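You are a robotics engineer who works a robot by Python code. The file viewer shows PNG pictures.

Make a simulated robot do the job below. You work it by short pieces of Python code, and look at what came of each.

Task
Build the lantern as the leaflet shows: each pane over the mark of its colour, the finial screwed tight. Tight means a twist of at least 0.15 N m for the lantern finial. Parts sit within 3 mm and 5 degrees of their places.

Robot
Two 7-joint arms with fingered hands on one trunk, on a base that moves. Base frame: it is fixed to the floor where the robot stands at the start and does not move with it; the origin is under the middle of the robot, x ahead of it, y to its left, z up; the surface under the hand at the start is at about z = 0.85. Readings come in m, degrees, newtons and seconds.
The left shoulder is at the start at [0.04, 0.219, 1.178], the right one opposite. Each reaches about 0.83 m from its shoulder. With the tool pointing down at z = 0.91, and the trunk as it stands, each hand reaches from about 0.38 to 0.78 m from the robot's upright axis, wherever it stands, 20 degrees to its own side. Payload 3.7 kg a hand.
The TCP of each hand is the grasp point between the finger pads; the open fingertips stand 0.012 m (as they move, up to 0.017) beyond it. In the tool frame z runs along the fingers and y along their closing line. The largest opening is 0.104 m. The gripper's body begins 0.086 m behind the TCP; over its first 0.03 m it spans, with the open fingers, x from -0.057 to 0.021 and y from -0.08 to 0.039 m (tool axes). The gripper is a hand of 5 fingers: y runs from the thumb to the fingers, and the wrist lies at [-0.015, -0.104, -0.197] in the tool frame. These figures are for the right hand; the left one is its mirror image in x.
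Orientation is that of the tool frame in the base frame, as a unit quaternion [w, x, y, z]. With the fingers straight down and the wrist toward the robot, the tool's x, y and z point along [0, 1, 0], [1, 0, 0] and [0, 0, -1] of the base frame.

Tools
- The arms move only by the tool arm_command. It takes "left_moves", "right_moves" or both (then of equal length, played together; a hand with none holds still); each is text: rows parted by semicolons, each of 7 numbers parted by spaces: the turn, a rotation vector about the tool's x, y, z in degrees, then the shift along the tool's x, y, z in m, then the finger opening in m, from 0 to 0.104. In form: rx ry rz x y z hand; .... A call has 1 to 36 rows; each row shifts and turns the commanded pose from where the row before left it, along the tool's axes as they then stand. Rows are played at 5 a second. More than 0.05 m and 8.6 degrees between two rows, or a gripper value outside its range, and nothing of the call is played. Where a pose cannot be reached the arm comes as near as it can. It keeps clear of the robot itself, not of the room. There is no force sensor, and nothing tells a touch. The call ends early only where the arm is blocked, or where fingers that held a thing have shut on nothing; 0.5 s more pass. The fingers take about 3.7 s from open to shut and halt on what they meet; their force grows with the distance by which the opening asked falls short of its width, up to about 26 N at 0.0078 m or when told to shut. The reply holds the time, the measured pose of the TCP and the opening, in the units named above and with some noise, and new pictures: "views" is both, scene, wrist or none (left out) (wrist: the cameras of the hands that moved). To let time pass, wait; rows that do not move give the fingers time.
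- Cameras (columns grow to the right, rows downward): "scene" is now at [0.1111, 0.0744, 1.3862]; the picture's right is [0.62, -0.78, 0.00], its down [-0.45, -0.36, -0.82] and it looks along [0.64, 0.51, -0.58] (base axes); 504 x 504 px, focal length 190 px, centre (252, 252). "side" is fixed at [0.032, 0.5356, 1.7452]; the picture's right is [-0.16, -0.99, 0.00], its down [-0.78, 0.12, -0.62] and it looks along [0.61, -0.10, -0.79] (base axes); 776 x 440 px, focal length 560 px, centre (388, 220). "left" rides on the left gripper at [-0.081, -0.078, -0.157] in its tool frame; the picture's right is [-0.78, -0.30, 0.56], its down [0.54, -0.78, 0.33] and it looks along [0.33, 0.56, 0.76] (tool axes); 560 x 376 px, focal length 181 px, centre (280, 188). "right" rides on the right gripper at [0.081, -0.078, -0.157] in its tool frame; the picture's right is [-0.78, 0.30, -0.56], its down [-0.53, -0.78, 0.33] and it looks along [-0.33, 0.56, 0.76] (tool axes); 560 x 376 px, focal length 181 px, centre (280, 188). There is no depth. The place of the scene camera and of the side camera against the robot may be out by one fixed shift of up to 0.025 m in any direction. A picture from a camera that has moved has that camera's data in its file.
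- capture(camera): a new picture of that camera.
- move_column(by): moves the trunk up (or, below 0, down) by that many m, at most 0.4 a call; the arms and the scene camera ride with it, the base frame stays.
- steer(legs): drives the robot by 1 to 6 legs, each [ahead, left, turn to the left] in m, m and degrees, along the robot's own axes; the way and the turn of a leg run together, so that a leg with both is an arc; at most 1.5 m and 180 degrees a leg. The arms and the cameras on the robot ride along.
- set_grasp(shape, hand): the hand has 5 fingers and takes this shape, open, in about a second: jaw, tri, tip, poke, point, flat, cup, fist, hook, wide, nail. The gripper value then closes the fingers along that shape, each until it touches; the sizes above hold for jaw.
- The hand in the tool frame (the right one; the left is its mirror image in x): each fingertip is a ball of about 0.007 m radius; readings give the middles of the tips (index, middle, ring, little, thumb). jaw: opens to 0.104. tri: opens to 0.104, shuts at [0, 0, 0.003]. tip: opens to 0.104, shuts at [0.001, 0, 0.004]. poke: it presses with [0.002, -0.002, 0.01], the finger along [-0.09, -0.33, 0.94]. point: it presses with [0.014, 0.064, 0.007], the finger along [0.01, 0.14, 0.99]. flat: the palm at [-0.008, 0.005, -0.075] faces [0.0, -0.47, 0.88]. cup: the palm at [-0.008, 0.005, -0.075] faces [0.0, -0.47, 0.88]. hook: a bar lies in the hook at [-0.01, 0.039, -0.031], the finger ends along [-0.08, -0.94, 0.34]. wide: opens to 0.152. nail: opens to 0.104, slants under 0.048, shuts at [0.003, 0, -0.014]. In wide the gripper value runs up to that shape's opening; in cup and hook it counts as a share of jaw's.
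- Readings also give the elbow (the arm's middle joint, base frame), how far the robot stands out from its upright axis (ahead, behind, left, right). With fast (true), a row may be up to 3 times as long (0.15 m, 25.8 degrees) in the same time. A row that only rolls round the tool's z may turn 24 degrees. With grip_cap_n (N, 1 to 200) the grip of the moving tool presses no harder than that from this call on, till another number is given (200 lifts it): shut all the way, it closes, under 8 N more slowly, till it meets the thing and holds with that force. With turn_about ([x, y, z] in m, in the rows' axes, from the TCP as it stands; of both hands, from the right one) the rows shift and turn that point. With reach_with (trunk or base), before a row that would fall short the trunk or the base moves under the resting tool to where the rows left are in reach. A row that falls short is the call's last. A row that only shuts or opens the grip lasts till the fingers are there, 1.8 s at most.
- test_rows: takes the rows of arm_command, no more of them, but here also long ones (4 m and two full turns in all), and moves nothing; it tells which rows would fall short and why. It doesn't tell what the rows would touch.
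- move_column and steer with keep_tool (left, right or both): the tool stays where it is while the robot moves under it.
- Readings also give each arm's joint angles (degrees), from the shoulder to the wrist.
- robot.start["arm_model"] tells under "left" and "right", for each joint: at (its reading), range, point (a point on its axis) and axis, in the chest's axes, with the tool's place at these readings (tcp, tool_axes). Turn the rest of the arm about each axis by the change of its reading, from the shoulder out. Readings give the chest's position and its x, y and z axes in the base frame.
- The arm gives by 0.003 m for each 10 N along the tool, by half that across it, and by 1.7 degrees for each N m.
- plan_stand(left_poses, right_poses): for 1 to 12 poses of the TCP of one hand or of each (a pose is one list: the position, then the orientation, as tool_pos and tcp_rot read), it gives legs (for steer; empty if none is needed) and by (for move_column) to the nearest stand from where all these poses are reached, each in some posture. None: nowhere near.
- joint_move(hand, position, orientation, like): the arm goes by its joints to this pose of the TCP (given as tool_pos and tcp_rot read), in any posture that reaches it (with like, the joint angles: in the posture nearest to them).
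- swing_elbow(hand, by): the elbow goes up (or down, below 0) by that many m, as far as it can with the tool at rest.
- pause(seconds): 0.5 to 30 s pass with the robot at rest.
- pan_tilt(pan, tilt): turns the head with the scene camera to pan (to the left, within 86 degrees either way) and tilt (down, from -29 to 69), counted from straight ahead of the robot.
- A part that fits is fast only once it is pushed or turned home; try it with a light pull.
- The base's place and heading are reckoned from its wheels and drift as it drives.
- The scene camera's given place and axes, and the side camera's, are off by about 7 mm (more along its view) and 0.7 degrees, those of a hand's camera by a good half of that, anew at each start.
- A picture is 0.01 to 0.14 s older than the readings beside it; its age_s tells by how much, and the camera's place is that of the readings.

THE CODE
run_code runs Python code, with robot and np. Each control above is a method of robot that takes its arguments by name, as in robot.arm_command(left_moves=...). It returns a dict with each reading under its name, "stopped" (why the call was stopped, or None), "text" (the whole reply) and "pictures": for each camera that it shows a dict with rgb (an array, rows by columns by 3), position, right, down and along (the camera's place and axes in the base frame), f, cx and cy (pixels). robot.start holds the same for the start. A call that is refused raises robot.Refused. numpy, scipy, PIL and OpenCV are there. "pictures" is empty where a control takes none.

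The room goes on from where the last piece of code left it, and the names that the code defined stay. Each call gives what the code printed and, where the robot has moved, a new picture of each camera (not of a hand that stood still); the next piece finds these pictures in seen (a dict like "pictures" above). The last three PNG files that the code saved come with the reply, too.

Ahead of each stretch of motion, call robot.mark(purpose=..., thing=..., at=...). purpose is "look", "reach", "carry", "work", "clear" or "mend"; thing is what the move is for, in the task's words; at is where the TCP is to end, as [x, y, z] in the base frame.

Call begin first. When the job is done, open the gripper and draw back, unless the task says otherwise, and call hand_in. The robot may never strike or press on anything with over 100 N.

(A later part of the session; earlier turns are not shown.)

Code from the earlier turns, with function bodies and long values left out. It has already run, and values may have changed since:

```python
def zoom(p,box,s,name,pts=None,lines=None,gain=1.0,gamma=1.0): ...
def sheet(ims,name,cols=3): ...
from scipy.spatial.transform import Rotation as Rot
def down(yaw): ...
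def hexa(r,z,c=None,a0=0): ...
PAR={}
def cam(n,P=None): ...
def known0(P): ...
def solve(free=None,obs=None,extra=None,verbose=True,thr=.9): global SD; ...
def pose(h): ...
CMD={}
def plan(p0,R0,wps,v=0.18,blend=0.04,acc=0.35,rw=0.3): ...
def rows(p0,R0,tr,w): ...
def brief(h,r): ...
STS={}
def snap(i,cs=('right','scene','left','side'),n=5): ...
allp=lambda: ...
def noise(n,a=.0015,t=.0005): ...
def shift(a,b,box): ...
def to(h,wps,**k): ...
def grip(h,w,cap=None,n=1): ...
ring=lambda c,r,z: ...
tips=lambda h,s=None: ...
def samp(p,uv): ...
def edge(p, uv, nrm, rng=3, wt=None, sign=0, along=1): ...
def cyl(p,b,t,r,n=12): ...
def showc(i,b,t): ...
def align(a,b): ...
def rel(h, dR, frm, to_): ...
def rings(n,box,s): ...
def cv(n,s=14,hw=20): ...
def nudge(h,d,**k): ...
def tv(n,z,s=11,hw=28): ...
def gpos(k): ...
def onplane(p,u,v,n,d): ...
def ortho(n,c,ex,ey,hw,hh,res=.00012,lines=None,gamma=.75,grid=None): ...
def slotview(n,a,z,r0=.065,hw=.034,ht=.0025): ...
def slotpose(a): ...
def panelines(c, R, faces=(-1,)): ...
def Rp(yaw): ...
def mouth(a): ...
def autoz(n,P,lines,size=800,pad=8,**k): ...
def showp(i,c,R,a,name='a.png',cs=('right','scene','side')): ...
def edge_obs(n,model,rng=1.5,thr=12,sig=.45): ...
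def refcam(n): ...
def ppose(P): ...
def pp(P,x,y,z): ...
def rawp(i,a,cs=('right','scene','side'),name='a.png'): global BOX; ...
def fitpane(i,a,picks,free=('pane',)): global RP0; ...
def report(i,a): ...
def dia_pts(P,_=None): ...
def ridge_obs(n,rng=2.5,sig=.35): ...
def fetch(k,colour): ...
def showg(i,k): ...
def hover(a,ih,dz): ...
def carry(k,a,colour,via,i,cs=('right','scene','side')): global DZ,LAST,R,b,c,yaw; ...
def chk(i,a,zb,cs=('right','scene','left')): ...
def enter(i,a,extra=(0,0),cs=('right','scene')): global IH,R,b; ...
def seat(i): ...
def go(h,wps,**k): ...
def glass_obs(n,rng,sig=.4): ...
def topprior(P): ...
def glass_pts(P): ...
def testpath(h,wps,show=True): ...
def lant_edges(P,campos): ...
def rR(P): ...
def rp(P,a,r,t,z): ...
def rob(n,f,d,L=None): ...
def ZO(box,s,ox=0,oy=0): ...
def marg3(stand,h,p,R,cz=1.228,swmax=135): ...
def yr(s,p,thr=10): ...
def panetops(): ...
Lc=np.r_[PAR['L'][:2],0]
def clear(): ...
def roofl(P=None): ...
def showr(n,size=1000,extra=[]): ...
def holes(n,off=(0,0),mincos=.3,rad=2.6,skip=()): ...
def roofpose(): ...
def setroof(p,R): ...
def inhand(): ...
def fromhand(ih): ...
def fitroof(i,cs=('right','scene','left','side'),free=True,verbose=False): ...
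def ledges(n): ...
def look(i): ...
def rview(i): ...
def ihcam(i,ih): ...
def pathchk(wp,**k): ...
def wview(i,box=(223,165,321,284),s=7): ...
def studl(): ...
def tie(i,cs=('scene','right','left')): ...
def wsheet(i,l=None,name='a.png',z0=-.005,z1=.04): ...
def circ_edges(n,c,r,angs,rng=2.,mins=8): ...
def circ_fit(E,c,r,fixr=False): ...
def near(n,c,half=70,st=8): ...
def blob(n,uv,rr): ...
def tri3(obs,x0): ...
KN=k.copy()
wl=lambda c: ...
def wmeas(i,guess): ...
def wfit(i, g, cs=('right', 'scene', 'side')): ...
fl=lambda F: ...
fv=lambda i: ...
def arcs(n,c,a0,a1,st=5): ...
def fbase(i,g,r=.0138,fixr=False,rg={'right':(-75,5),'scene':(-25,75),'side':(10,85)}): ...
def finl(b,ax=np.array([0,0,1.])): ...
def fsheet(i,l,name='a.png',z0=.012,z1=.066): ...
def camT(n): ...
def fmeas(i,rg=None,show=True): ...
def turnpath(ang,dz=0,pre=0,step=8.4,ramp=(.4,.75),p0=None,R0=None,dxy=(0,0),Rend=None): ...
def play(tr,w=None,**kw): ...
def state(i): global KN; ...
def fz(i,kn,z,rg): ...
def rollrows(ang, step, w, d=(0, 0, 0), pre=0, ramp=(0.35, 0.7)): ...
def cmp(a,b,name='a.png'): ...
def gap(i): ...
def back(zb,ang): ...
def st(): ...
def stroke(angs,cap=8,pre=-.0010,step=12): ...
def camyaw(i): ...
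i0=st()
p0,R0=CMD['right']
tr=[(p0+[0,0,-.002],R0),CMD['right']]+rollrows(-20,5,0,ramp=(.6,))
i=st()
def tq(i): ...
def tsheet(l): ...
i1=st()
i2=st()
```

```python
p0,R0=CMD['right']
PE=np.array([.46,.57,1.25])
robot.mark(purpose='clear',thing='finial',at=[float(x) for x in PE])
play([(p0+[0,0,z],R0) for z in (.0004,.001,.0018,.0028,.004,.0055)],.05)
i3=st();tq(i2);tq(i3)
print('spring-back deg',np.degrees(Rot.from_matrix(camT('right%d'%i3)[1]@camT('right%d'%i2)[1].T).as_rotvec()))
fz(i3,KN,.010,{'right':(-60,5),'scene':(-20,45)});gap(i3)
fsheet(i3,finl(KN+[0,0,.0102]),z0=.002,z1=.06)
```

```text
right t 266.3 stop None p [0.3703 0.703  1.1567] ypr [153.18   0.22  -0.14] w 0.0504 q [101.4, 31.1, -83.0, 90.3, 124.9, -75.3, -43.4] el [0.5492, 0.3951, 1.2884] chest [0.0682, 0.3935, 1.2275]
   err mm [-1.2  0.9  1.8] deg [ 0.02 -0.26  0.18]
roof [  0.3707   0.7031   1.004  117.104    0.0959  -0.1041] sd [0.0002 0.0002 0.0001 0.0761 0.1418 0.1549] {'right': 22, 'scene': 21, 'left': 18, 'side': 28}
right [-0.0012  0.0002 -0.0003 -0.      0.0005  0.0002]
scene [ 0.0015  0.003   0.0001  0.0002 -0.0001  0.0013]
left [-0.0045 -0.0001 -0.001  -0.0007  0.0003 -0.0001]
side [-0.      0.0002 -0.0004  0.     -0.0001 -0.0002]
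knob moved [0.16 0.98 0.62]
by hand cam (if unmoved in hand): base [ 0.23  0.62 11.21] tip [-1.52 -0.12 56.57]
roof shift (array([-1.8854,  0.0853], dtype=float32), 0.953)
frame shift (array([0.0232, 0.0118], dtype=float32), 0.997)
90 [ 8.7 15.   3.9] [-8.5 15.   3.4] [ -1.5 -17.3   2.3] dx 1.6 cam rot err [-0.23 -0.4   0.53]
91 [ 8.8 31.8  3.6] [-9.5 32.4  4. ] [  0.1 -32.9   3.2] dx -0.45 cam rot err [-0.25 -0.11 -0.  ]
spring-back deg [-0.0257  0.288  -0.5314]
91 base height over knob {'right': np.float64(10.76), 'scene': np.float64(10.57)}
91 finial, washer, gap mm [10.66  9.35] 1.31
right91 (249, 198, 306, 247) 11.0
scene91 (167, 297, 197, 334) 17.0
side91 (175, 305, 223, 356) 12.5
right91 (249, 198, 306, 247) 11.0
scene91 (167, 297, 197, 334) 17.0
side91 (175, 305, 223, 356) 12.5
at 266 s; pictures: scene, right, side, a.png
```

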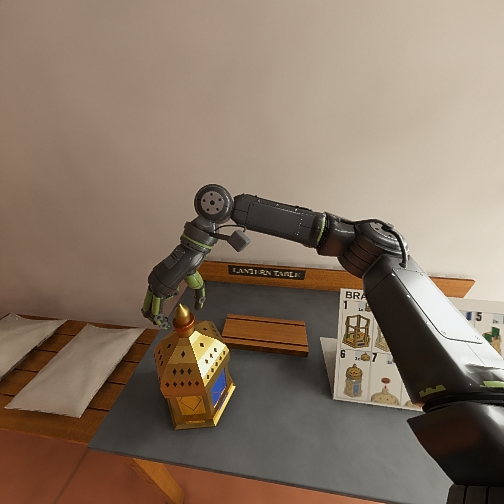

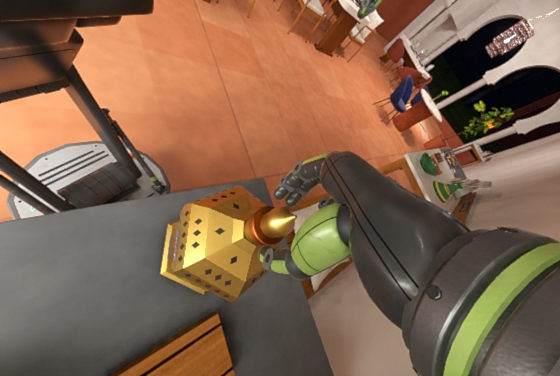

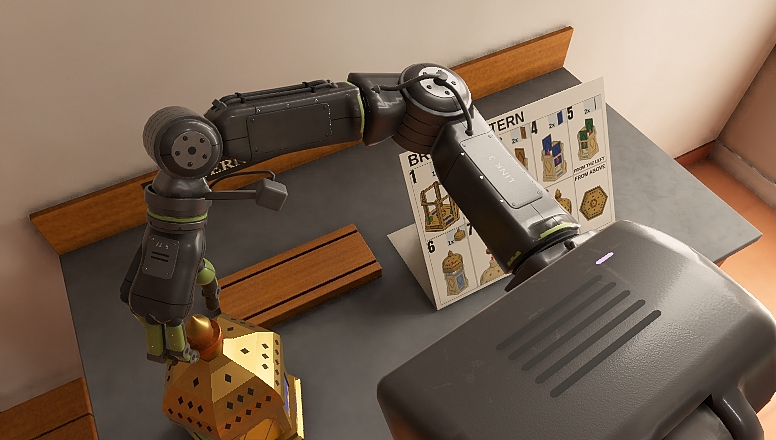

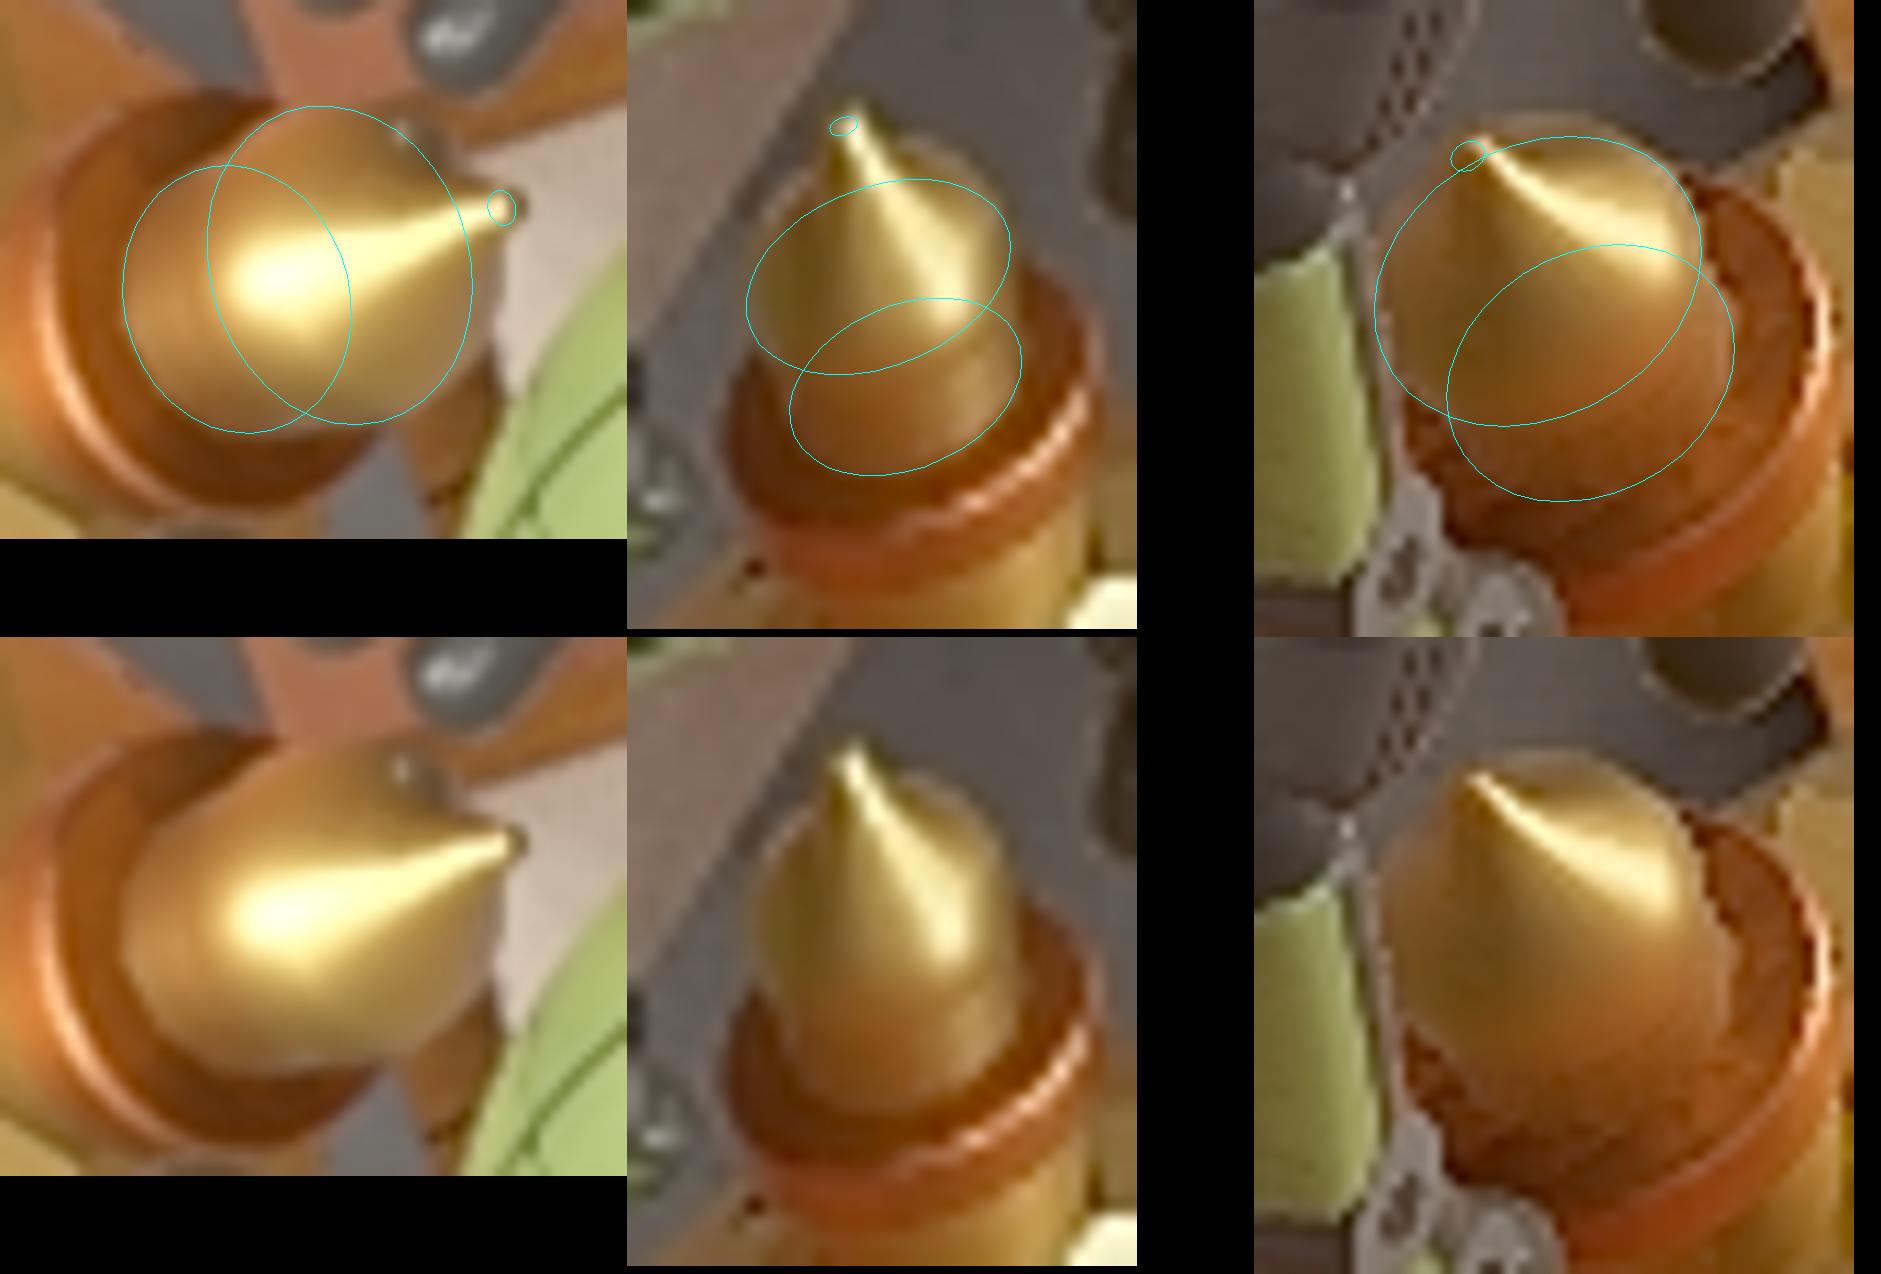

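```python
PE=np.array([.455,.46,1.06])
robot.mark(purpose='clear',thing='finial',at=[float(x) for x in PE])
p0,R0=CMD['right']
wp=[(p0+[0,0,.068],R0),(np.array([.415,.59,1.215]),down(145)),(PE,down(135))]
tr=pathchk(wp,blend=[.015,.06],acc=.3)
for p,R in tr: print(p.round(3),round(np.linalg.norm(p[:2]-Lc[:2]),3))
go('right',wp,w=.07,blend=[.015,.06],acc=.3)
iF=st()
ex=[hexa(.088,1.0044,Lc,PAR['L'][2])]
bb=ring(Lc,.1,.853)+ring(Lc,.1,1.02)+ring(Lc,.02,1.19)
sheet([autoz(c+str(iF),bb,None,size=950,gamma=.75,pad=3) for c in('right','scene')]+[zoom(cam('left%d'%iF),(420,0,560,145),6,None,gamma=.75),zoom(cam('side%d'%iF),(150,295,310,440),5.8,None,gamma=.75)],'a.png',2)
autoz('right%d'%iF,ring(KN,.03,KN[2]-.02)+ring(KN,.02,KN[2]+.06),None,size=900,gamma=.75,pad=3).save('b.png')
```

```text
14 rows; wrist-shoulder 0.306 leaflet 0.089 every row is in reach
[0.371 0.702 1.161] 0.002
[0.371 0.702 1.178] 0.002
[0.371 0.702 1.206] 0.002
[0.38  0.68  1.221] 0.025
[0.393 0.647 1.219] 0.06
[0.405 0.615 1.213] 0.095
[0.416 0.585 1.199] 0.127
[0.425 0.559 1.177] 0.154
[0.431 0.536 1.151] 0.177
[0.438 0.514 1.125] 0.2
[0.445 0.492 1.098] 0.223
[0.451 0.474 1.077] 0.242
[0.454 0.464 1.064] 0.253
[0.455 0.46  1.06 ] 0.257
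right t 270.0 stop None p [0.4557 0.4602 1.0616] ypr [134.92  -0.32  -0.13] w 0.0687 q [90.7, 86.3, -84.3, 127.8, 120.6, -68.6, -47.8] el [0.5214, 0.1053, 1.2335] chest [0.0679, 0.3907, 1.2292]
   err mm [0.7 0.2 1.6] deg [ 0.32  0.13 -0.08]
roof [  0.3708   0.7033   1.004  117.1352   0.1889  -0.2097] sd [0.0002 0.0002 0.0001 0.0948 0.1658 0.1712] {'right': 9, 'scene': 24, 'left': 18, 'side': 29}
right [ 0.0014 -0.0008 -0.0006 -0.0005 -0.0003 -0.0001]
scene [ 0.0015  0.0023 -0.0002  0.0002 -0.      0.0017]
left [-0.0011  0.     -0.0015 -0.0005  0.0001 -0.    ]
side [-0.      0.0002 -0.0004  0.     -0.0001 -0.0002]
knob moved [0.07 0.91 0.59]
by hand cam (if unmoved in hand): base [  85.47 -241.55  -83.58] tip [  83.73 -241.79  -38.21]
roof shift (array([-1.8707,  0.0807], dtype=float32), 0.954)
frame shift (array([-0.0309,  0.0036], dtype=float32), 0.997)
right92 (258, 81, 449, 220) 4.5
scene92 (141, 292, 239, 441) 6.0
right92 (369, 82, 449, 149) 11.0
at 270 s; pictures: scene, right, side, a.png, b.png
```

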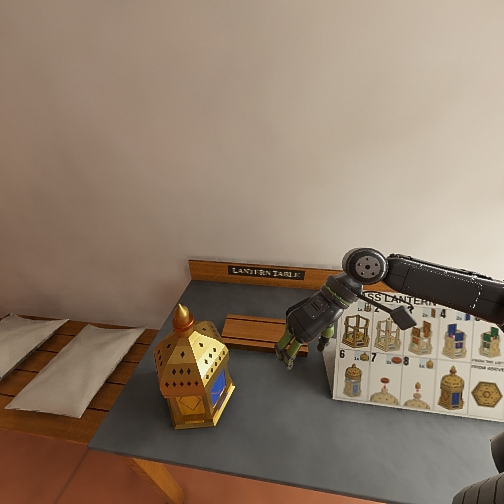

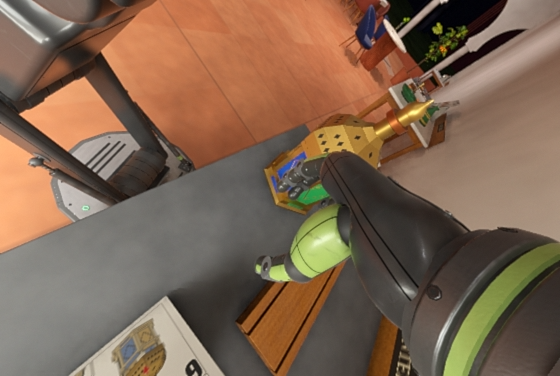

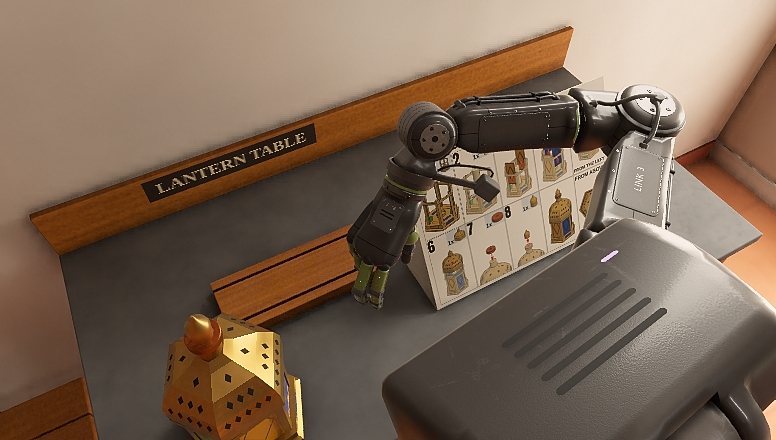

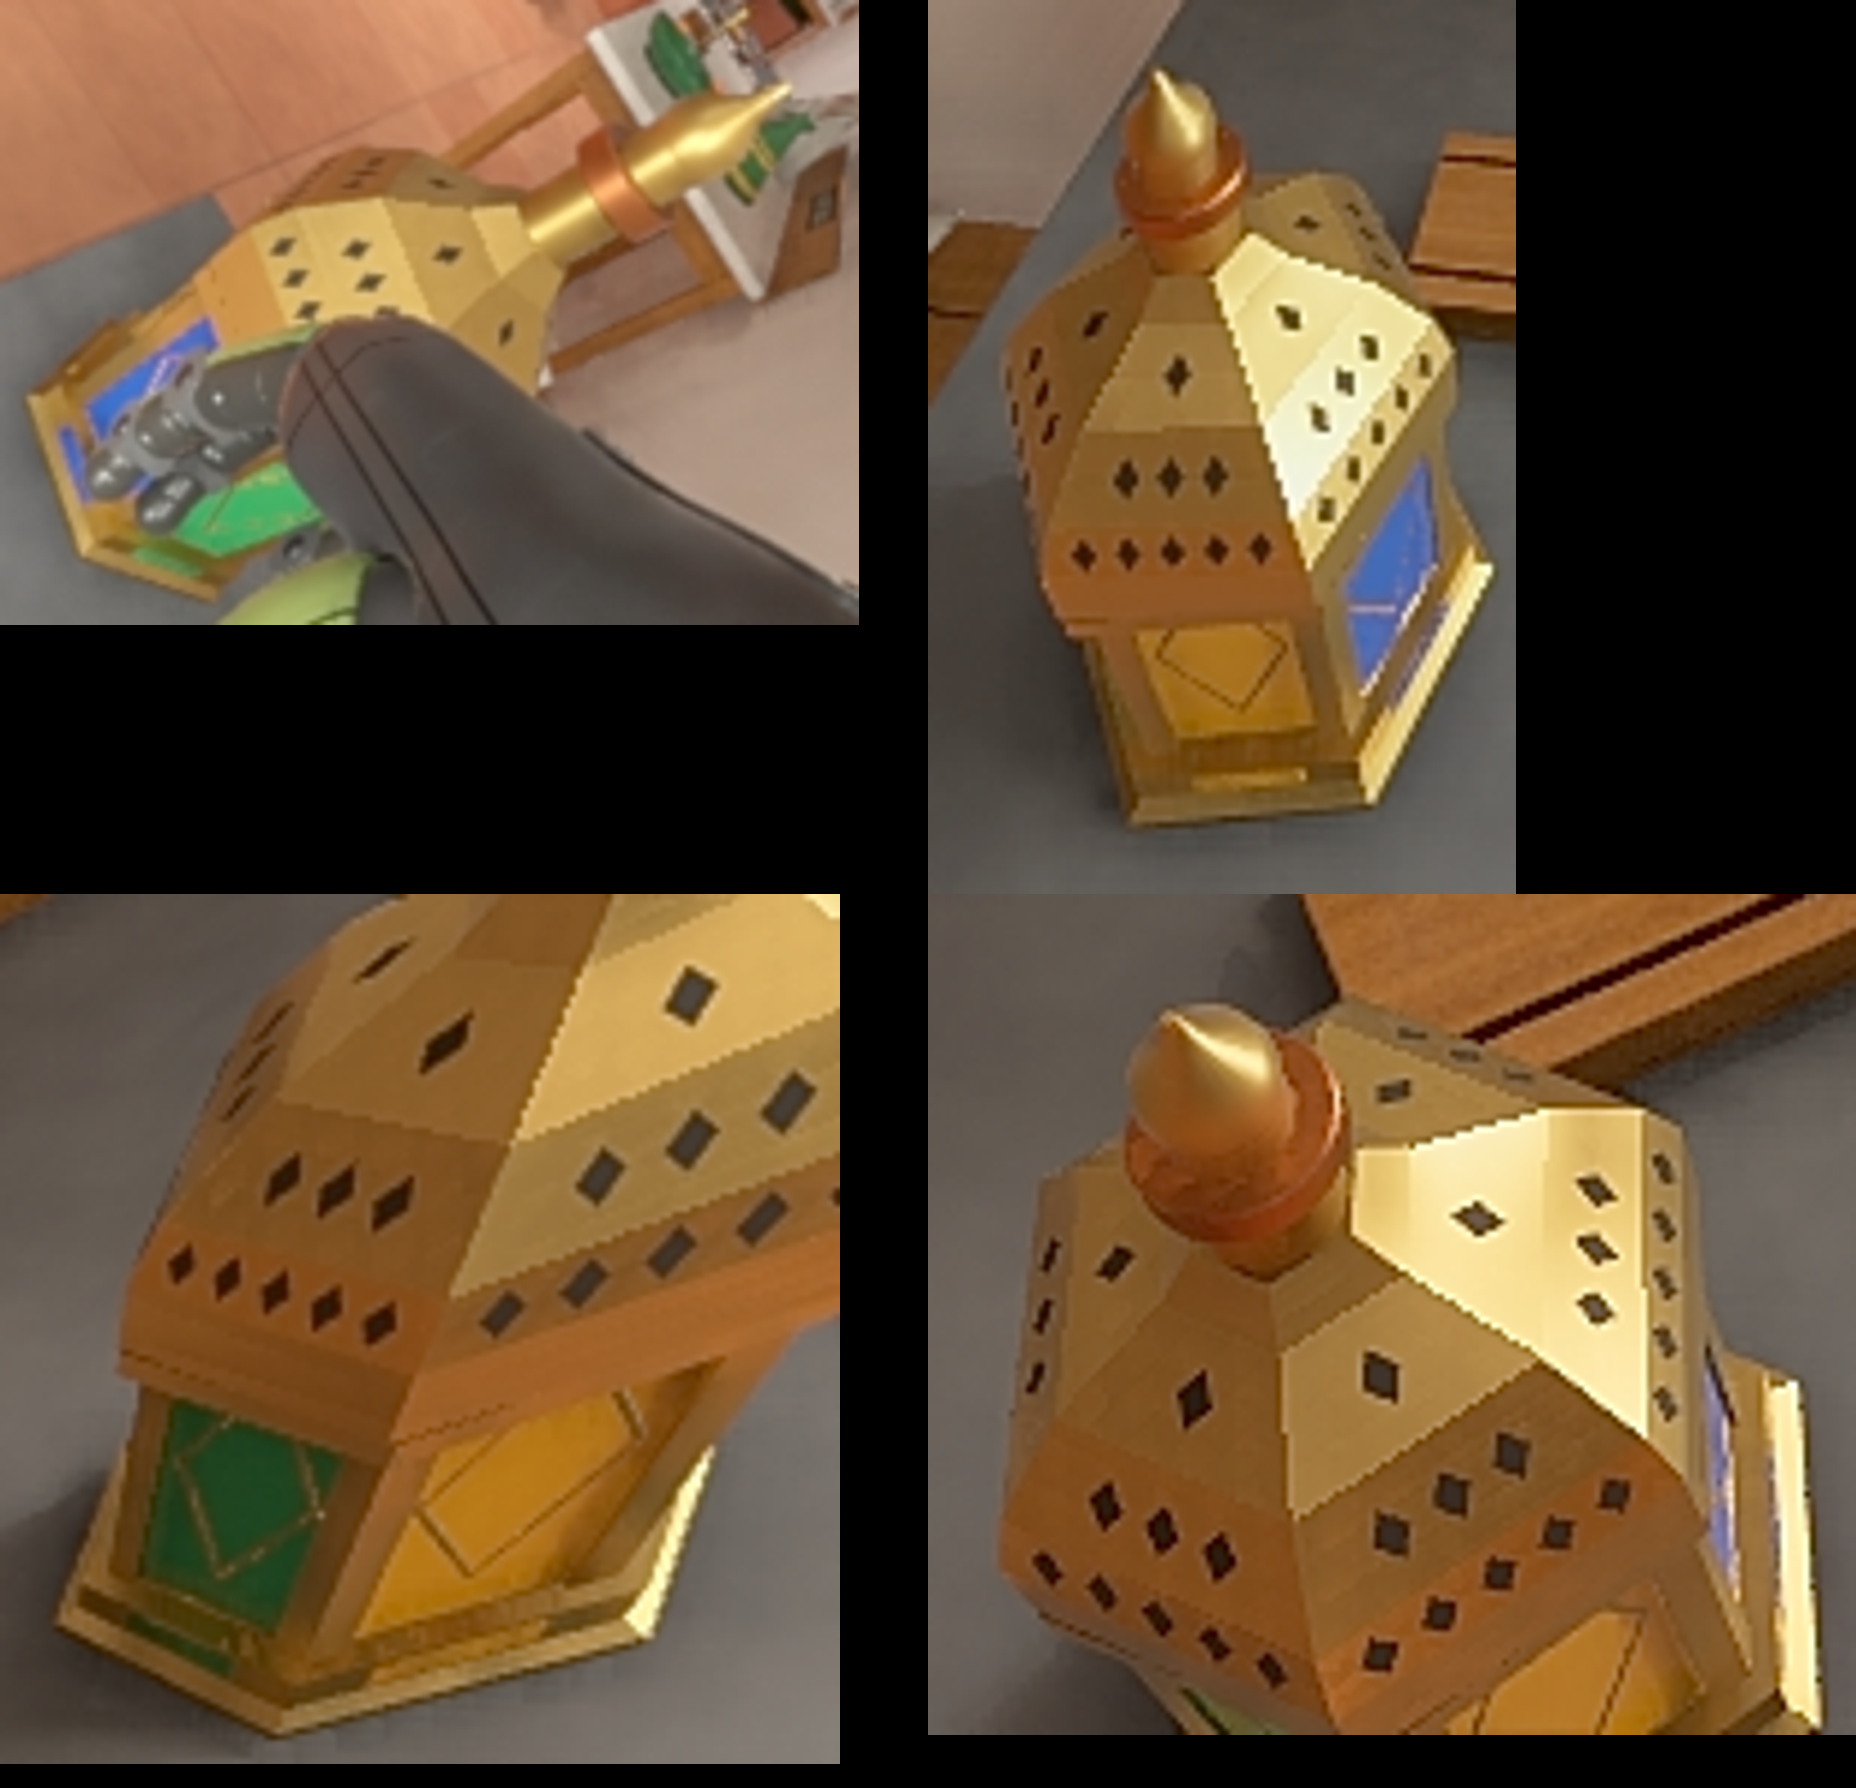

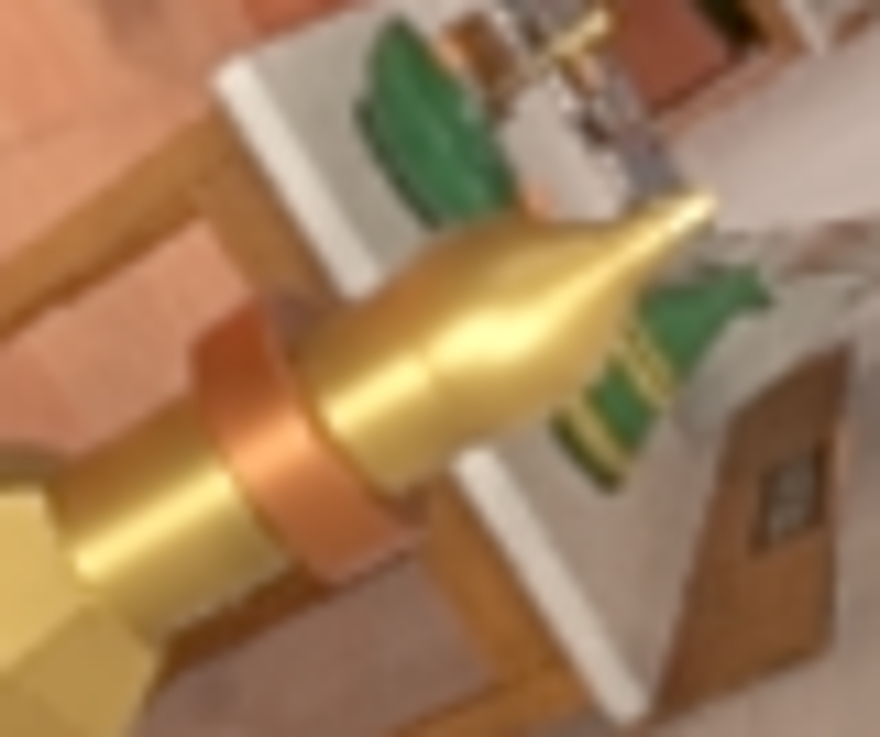

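Request:
hand_in()

```text
Handed in.
```

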